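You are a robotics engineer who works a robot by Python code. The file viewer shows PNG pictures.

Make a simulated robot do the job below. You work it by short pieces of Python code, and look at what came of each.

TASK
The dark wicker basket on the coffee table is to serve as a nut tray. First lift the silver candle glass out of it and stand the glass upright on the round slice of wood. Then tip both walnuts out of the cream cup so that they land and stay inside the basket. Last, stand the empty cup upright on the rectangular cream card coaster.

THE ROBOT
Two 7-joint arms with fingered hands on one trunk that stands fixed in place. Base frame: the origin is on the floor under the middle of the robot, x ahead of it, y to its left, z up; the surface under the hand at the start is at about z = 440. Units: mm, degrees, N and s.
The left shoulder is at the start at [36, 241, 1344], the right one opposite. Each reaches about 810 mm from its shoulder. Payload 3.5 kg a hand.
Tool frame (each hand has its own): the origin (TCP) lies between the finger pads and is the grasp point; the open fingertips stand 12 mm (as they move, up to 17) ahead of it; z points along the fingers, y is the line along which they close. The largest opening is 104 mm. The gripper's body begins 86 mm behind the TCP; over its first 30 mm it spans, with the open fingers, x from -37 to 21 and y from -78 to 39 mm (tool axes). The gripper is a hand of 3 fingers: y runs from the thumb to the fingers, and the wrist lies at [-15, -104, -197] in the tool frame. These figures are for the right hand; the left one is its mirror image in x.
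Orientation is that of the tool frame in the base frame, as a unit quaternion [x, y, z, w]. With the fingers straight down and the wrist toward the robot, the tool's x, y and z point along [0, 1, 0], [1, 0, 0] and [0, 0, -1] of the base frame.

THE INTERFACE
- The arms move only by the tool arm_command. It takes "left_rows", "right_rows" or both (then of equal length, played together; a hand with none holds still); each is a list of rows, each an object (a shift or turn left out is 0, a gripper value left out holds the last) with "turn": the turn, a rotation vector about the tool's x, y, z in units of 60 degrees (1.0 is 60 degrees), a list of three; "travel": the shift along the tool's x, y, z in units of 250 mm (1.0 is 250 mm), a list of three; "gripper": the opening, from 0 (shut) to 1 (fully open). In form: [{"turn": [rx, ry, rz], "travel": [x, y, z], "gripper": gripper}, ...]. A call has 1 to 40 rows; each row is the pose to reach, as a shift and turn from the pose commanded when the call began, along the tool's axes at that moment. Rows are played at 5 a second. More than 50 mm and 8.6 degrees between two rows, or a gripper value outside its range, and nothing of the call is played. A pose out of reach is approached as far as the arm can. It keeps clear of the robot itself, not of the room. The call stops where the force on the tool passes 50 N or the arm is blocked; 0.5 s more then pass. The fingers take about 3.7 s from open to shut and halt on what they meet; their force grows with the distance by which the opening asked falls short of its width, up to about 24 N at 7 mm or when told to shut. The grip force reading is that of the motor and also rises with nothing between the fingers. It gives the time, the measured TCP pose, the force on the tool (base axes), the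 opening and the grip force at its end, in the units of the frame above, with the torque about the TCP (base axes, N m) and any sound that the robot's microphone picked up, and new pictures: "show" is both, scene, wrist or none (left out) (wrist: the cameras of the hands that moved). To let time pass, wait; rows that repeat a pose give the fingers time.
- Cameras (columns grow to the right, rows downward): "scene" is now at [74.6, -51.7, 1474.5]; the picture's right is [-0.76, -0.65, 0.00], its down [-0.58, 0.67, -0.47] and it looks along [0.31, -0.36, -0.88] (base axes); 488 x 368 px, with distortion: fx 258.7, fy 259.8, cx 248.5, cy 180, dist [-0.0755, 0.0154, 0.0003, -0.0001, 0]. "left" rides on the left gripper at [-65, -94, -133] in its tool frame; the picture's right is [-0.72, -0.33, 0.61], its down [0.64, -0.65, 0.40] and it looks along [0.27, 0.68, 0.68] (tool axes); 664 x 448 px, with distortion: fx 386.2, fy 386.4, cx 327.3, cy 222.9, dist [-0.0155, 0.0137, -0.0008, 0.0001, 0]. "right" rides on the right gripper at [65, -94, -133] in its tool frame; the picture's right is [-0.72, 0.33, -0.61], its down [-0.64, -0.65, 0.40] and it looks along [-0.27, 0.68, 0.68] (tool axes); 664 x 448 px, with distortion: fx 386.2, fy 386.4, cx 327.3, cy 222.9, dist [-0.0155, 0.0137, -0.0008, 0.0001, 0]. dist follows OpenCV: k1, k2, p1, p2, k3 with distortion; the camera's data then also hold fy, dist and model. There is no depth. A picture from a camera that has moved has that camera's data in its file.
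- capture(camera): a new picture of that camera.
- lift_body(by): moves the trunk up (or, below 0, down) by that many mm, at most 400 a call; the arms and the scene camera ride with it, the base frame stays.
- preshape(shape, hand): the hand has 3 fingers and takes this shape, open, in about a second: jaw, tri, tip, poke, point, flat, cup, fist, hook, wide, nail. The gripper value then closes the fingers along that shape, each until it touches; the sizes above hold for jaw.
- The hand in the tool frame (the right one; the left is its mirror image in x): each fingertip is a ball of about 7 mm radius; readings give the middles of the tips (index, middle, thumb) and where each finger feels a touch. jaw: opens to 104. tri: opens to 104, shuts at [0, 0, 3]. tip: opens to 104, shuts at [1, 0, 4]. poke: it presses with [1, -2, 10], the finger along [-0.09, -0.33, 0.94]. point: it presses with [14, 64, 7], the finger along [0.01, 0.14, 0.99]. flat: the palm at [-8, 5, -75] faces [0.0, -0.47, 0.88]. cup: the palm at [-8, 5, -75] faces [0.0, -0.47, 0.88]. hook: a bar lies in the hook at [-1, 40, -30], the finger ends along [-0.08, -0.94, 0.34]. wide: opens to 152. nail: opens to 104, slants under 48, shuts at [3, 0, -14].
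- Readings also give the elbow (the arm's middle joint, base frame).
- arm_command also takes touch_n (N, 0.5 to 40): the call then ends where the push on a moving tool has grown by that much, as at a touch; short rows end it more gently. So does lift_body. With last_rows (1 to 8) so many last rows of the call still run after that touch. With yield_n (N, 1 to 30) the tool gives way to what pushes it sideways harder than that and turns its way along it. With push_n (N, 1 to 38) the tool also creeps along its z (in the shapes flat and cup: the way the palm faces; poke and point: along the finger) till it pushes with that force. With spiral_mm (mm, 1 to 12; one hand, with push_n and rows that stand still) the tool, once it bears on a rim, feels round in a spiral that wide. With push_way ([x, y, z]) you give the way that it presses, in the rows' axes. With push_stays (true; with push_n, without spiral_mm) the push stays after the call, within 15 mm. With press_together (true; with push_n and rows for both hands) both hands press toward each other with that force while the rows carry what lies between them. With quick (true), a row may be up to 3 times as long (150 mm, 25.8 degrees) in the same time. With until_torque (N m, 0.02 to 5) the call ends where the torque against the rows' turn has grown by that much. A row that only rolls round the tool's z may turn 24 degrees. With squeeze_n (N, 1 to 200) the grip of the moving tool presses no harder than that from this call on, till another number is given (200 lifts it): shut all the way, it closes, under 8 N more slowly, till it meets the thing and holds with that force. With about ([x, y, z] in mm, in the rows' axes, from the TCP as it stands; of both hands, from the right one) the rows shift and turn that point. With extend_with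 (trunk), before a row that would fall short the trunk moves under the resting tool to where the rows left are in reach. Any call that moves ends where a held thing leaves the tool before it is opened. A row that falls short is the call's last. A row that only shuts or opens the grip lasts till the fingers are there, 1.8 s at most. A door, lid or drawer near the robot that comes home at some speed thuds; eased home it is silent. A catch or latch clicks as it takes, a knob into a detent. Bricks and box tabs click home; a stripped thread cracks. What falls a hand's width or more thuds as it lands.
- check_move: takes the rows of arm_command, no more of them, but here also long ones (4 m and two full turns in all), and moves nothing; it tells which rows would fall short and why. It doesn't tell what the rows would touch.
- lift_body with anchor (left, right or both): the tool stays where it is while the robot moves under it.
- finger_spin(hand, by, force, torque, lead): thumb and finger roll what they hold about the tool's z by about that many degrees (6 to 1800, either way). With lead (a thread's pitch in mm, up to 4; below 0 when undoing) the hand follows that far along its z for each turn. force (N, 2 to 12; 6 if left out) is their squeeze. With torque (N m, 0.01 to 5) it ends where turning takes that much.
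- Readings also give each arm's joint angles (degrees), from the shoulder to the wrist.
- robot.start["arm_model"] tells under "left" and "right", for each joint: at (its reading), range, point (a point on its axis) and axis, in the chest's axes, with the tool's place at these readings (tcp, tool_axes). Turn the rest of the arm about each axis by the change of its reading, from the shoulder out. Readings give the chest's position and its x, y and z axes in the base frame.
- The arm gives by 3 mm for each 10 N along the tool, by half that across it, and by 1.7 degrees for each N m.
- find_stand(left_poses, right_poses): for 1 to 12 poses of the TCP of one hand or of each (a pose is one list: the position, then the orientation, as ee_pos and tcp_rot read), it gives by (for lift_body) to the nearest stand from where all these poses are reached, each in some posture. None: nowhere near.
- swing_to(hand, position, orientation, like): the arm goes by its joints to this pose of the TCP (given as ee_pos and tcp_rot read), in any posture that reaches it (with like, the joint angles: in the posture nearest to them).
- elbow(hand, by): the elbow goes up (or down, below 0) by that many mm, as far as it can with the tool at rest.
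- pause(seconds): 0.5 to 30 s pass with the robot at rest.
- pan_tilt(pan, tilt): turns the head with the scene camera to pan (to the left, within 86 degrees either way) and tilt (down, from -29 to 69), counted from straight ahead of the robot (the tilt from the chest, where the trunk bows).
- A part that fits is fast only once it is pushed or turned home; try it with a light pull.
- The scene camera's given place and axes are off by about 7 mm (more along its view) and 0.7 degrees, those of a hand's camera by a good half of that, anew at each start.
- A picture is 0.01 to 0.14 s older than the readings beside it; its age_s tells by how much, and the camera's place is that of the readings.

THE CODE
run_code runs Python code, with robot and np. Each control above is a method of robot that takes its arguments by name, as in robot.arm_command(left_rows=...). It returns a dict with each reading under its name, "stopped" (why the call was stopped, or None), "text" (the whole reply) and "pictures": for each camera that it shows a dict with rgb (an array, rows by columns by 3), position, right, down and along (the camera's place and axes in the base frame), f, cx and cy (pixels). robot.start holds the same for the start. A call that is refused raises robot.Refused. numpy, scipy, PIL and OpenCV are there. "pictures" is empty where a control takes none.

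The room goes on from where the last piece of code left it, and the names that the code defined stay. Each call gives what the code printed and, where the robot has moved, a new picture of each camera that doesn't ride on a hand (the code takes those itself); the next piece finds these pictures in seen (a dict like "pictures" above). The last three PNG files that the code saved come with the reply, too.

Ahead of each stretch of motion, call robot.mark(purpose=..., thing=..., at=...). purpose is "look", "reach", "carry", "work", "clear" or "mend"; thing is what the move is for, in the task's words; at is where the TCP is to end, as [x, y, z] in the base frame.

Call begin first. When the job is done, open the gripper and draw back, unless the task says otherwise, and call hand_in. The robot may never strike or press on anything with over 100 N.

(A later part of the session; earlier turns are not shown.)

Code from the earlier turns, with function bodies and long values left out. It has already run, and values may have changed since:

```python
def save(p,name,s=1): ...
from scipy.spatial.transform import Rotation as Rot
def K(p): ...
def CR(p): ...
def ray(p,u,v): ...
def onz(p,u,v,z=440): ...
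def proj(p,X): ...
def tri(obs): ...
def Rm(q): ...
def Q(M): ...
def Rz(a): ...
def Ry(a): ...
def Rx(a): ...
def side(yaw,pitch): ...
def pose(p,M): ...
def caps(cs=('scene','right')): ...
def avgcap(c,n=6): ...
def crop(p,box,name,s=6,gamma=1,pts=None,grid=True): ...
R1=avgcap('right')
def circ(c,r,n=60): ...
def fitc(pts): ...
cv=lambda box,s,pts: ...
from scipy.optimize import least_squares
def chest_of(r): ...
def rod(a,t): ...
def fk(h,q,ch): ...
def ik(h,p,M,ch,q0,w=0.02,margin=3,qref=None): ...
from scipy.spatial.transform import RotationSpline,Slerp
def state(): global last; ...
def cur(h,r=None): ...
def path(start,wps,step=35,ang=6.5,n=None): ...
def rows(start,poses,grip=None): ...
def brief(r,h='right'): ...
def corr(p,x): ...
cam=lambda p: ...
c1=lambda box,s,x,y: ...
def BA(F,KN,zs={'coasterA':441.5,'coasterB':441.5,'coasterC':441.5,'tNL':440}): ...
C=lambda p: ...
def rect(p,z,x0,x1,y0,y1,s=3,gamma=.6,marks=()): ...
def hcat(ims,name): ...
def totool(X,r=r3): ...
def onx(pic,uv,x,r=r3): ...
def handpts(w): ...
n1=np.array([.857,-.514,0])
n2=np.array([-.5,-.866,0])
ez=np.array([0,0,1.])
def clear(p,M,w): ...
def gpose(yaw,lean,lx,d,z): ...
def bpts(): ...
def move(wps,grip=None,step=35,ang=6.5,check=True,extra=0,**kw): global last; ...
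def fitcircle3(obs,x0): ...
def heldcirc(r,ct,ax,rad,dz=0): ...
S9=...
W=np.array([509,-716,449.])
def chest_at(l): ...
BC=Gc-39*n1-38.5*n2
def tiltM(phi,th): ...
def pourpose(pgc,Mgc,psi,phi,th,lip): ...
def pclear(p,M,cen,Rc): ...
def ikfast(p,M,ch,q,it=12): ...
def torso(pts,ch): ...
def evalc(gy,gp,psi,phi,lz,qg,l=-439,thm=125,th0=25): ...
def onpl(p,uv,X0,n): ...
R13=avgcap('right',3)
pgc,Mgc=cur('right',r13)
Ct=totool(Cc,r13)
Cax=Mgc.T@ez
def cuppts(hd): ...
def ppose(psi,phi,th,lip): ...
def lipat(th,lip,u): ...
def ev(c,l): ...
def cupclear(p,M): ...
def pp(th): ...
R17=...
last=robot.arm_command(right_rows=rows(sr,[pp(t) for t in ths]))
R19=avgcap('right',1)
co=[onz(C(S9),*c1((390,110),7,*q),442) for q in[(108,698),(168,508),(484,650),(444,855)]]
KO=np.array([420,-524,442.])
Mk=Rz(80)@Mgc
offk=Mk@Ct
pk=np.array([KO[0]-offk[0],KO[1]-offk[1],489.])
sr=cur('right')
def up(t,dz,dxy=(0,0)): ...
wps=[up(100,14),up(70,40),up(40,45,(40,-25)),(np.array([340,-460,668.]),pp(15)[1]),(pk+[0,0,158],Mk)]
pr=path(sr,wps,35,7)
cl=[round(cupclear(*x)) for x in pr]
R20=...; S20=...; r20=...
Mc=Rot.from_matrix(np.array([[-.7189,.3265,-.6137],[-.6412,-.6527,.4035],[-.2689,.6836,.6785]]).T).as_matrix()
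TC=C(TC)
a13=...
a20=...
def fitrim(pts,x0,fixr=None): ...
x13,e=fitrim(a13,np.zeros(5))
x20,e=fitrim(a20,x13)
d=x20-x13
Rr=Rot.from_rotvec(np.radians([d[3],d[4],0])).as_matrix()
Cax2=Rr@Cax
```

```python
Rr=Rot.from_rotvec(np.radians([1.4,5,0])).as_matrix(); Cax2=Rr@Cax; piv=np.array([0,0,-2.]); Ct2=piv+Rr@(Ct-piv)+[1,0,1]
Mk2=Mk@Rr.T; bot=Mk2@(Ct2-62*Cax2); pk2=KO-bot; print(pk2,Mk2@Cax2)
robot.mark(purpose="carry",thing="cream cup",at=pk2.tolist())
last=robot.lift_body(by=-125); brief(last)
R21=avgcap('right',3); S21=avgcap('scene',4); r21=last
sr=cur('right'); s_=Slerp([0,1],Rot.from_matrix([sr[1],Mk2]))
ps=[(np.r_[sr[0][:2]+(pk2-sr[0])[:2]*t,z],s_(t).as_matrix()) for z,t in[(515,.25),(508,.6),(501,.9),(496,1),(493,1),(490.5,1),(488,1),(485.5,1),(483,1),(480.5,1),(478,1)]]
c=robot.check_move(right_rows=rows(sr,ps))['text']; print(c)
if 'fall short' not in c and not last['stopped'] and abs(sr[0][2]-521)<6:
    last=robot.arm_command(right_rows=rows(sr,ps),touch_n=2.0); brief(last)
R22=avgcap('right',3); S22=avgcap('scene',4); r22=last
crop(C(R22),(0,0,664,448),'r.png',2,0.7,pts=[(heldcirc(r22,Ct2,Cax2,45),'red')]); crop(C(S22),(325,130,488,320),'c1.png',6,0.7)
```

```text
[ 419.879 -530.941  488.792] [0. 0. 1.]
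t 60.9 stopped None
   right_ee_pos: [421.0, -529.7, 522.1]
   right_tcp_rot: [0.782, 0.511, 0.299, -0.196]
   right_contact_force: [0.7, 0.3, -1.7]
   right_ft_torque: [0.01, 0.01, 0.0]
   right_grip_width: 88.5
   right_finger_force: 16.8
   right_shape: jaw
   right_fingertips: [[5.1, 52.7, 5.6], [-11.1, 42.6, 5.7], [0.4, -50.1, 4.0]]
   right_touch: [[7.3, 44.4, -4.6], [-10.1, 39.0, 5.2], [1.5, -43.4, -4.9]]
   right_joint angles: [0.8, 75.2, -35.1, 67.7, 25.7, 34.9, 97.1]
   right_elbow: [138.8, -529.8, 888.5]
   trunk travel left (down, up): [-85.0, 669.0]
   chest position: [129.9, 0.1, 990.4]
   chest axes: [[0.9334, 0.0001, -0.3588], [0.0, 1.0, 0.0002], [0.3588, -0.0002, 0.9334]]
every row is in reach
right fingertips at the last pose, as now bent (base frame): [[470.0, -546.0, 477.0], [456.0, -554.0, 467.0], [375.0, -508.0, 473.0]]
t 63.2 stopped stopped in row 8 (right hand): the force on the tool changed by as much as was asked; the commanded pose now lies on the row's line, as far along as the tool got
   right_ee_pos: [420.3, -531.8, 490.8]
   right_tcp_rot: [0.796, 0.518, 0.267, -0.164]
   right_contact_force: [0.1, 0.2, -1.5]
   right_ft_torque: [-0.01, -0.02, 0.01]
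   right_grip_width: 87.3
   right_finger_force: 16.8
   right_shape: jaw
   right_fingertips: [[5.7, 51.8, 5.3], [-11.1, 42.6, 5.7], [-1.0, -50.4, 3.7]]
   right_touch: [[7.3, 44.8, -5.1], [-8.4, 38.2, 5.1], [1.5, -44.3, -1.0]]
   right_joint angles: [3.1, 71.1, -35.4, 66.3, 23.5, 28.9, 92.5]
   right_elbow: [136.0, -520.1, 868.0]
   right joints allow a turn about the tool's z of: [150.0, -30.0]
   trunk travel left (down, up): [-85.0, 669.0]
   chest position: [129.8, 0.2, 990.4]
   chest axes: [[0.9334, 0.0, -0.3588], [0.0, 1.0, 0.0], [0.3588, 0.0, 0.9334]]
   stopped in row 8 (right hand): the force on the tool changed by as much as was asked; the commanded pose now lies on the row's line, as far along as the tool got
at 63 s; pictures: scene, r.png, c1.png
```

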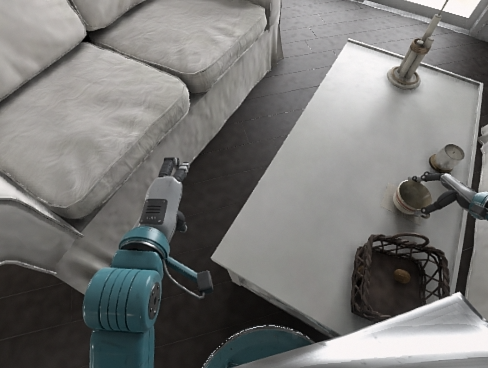

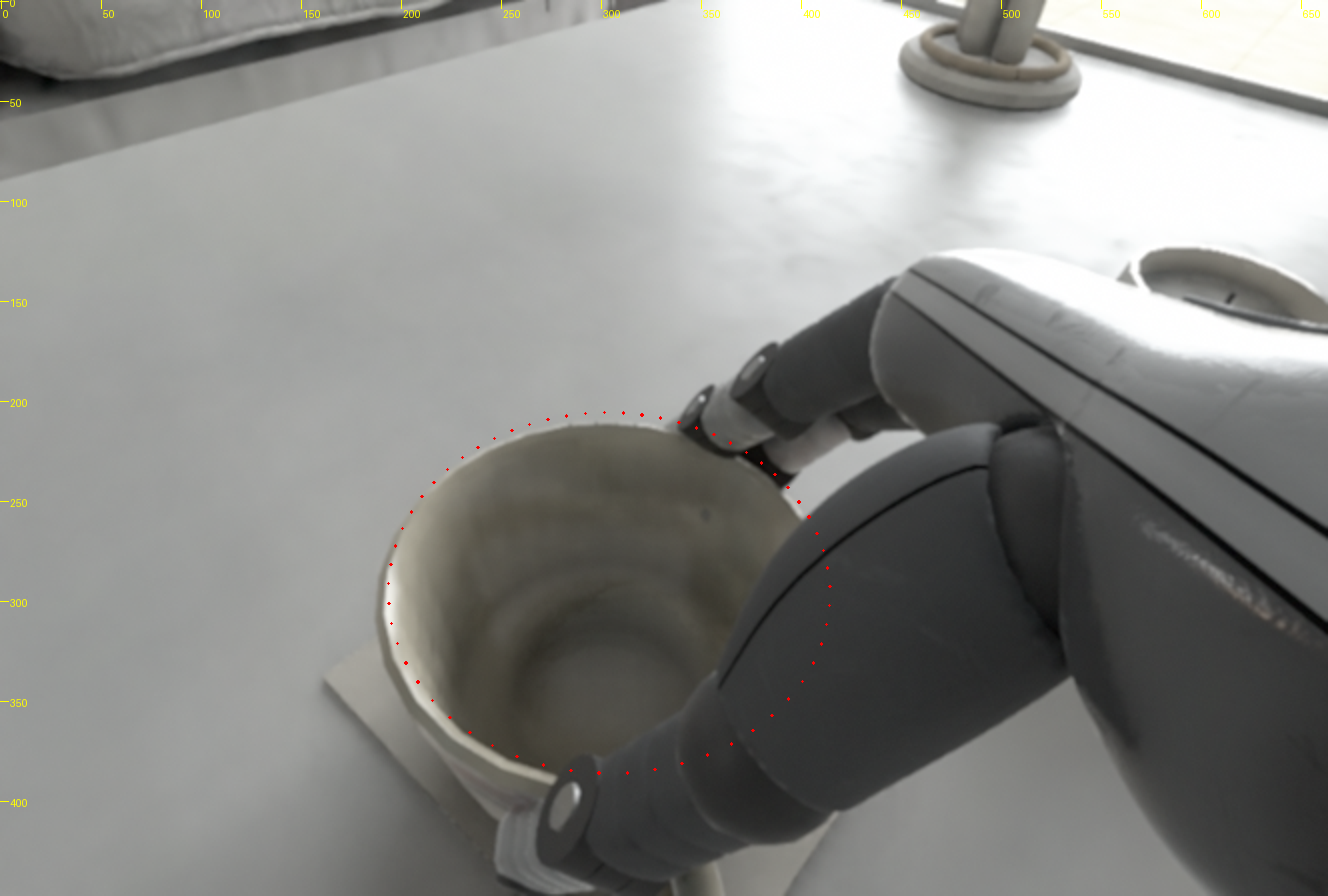

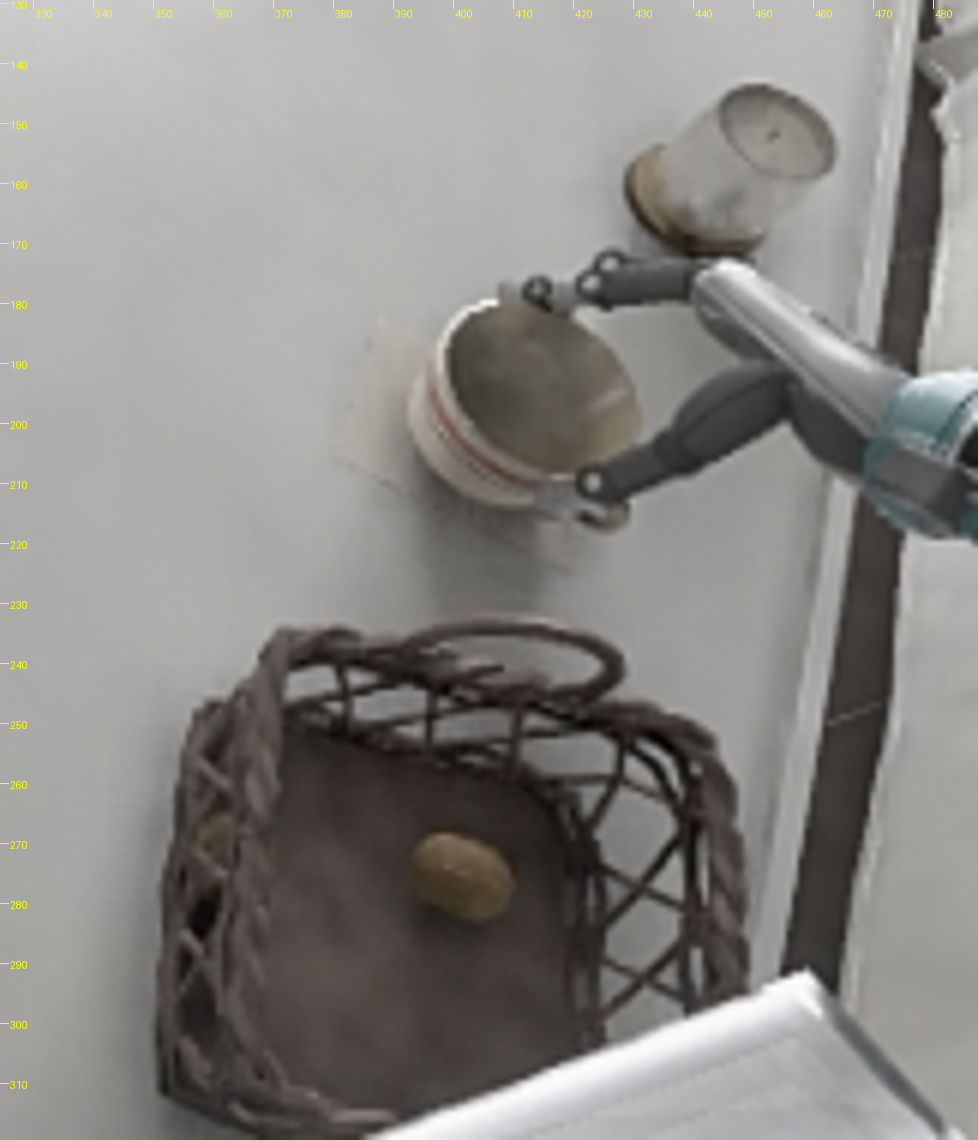

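```python
p,M=cur('right'); back=-Rz(66.5)[:,0]; pe=p+back*70+ez*140
robot.mark(purpose="clear",thing="cream cup",at=pe.tolist())
last=robot.arm_command(right_rows=[{'gripper':1.0}]); brief(last)
if last['right_grip_width']>95 and not last.get('right_touch'):
    move([(p+back*14+ez*32,M),(pe,M)],None,25)
R23=avgcap('right',3); S23=avgcap('scene',6); r23=last
crop(C(R23),(0,0,664,448),'r.png',2,0.7,pts=[(circ(KO+[0,0,62],45),'red')]); crop(C(S23),(325,130,488,330),'c1.png',6,0.6,pts=[(circ(KO+[0,0,62],45),'red'),(circ(W+[0,0,64],30),'red')])
```

```text
t 64.8 stopped None
   right_ee_pos: [420.3, -531.8, 490.8]
   right_tcp_rot: [0.796, 0.519, 0.267, -0.165]
   right_contact_force: [-0.2, 0.7, -1.1]
   right_mean force: [-0.07, 0.01, 0.0]
   right_ft_torque: [0.0, 0.0, -0.02]
   right_grip_width: 100.8
   right_finger_force: 0.1
   right_shape: jaw
   right_fingertips: [[6.5, 59.1, 1.9], [-10.8, 59.2, 4.4], [0.6, -59.0, 2.4]]
   right_joint angles: [3.2, 71.1, -35.5, 66.2, 23.4, 29.0, 92.6]
   right_elbow: [136.2, -520.1, 867.4]
   right joints allow a turn about the tool's z of: [150.0, -30.0]
   trunk travel left (down, up): [-85.0, 669.0]
   chest position: [129.8, 0.2, 990.4]
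   chest axes: [[0.9334, 0.0, -0.3588], [0.0, 1.0, 0.0], [0.3588, 0.0, 0.9334]]
t 67.1 stopped None
   right_ee_pos: [391.9, -595.2, 630.6]
   right_tcp_rot: [0.795, 0.518, 0.268, -0.165]
   right_contact_force: [0.8, -0.9, 0.8]
   right_ft_torque: [0.01, 0.03, -0.01]
   right_grip_width: 100.9
   right_finger_force: 0.0
   right_shape: jaw
   right_fingertips: [[6.5, 59.1, 1.9], [-10.8, 59.2, 4.4], [0.6, -59.0, 2.4]]
   right_joint angles: [-20.5, 106.7, -45.7, 78.5, 68.8, 54.2, 80.3]
   right_elbow: [209.0, -534.9, 1019.1]
   right joints allow a turn about the tool's z of: [80.0, -30.0]
   trunk travel left (down, up): [-85.0, 669.0]
   chest position: [129.8, 0.2, 990.4]
   chest axes: [[0.9334, 0.0, -0.3588], [0.0, 1.0, 0.0], [0.3588, 0.0, 0.9334]]
at 67 s; pictures: scene, r.png, c1.png
```

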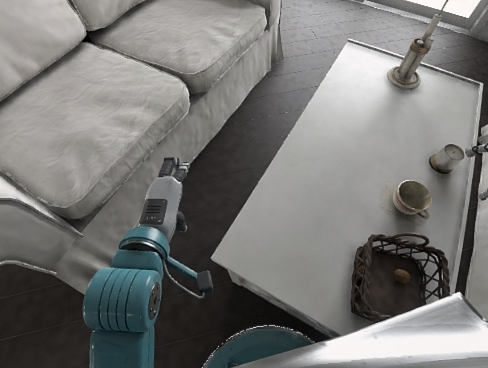

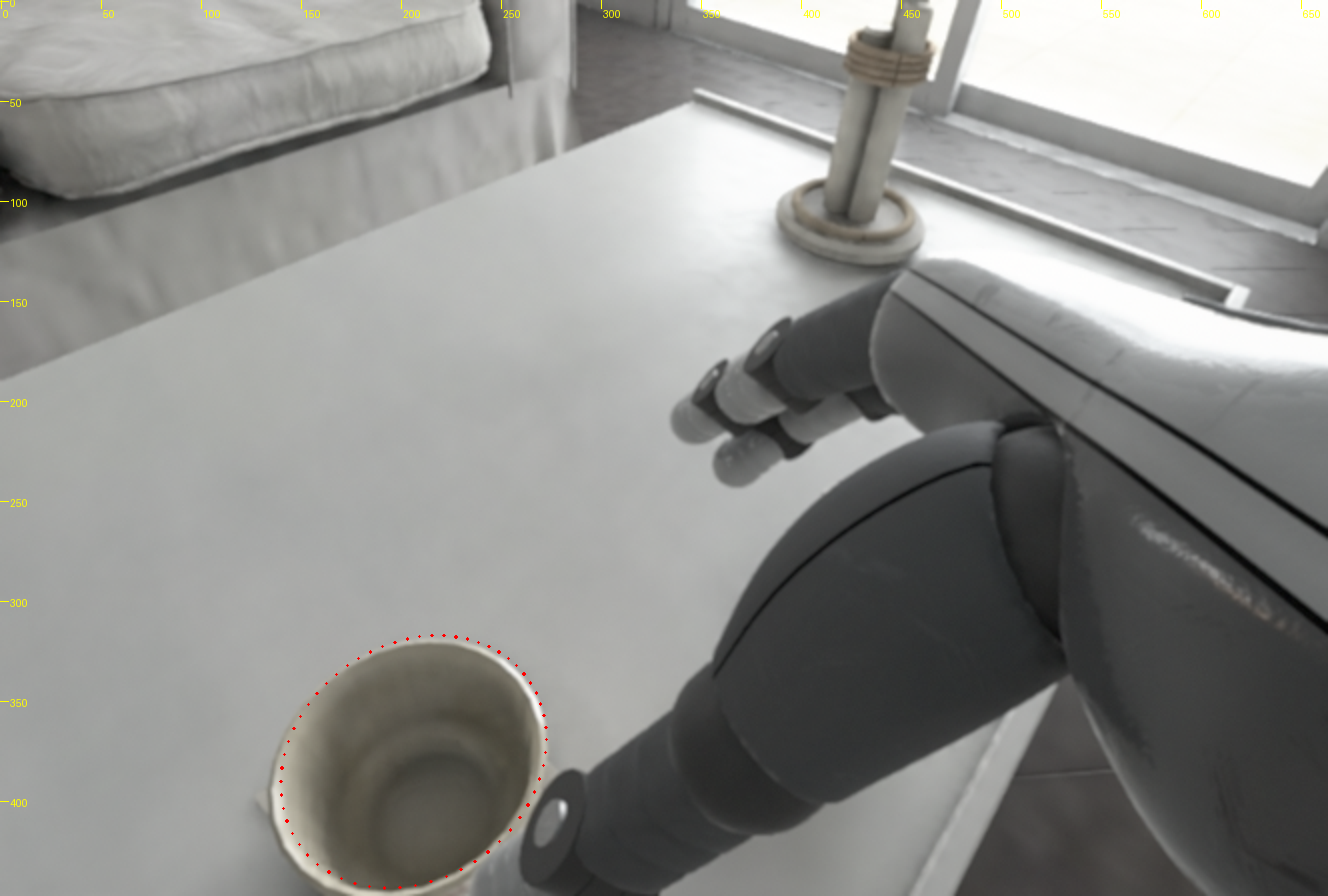

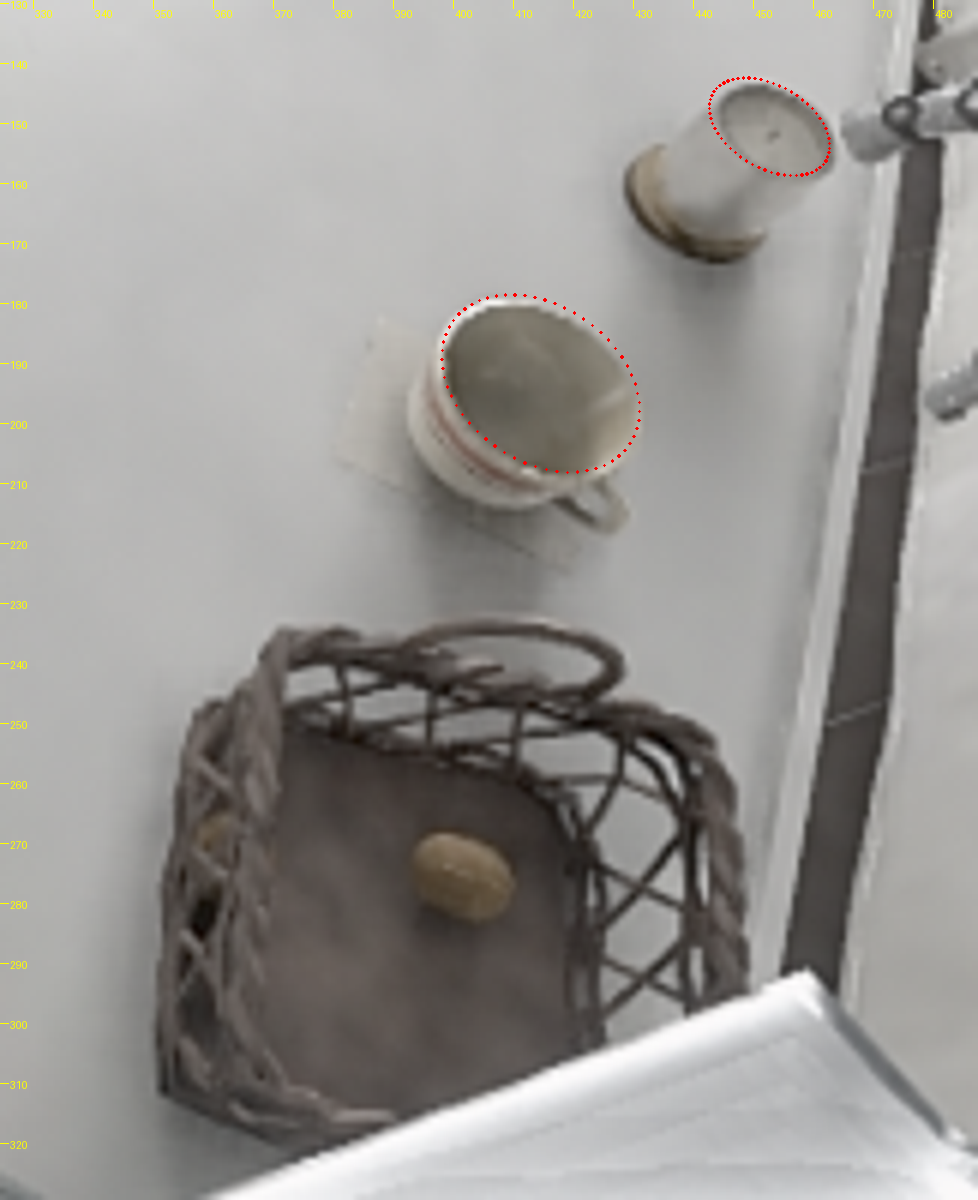

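```python
for nm,obs in dict(a=[(C(S20),337,257.5),(C(R19),135,-15)],b=[(C(S20),368,260.5),(C(R19),138,122),(C(S23),401.5,275.5)]).items():
    X=onz(obs[0][0],*obs[0][1:],460); T=tri(obs)[0]
    print(nm,X,T,'from basket middle (inner half sizes 80, 75):',round((X-BC)@n1),round((X-BC)@n2))
```

```text
a [ 277.316 -310.81   460.   ] [ 274.18  -309.651  465.267] from basket middle (inner half sizes 80, 75): 19 -65
b [ 242.018 -398.574  460.   ] [ 243.071 -400.496  456.321] from basket middle (inner half sizes 80, 75): 34 28
at 67 s; pictures: none, as the robot has not moved
```

Request:
hand_in()

```text
Handed in.
```

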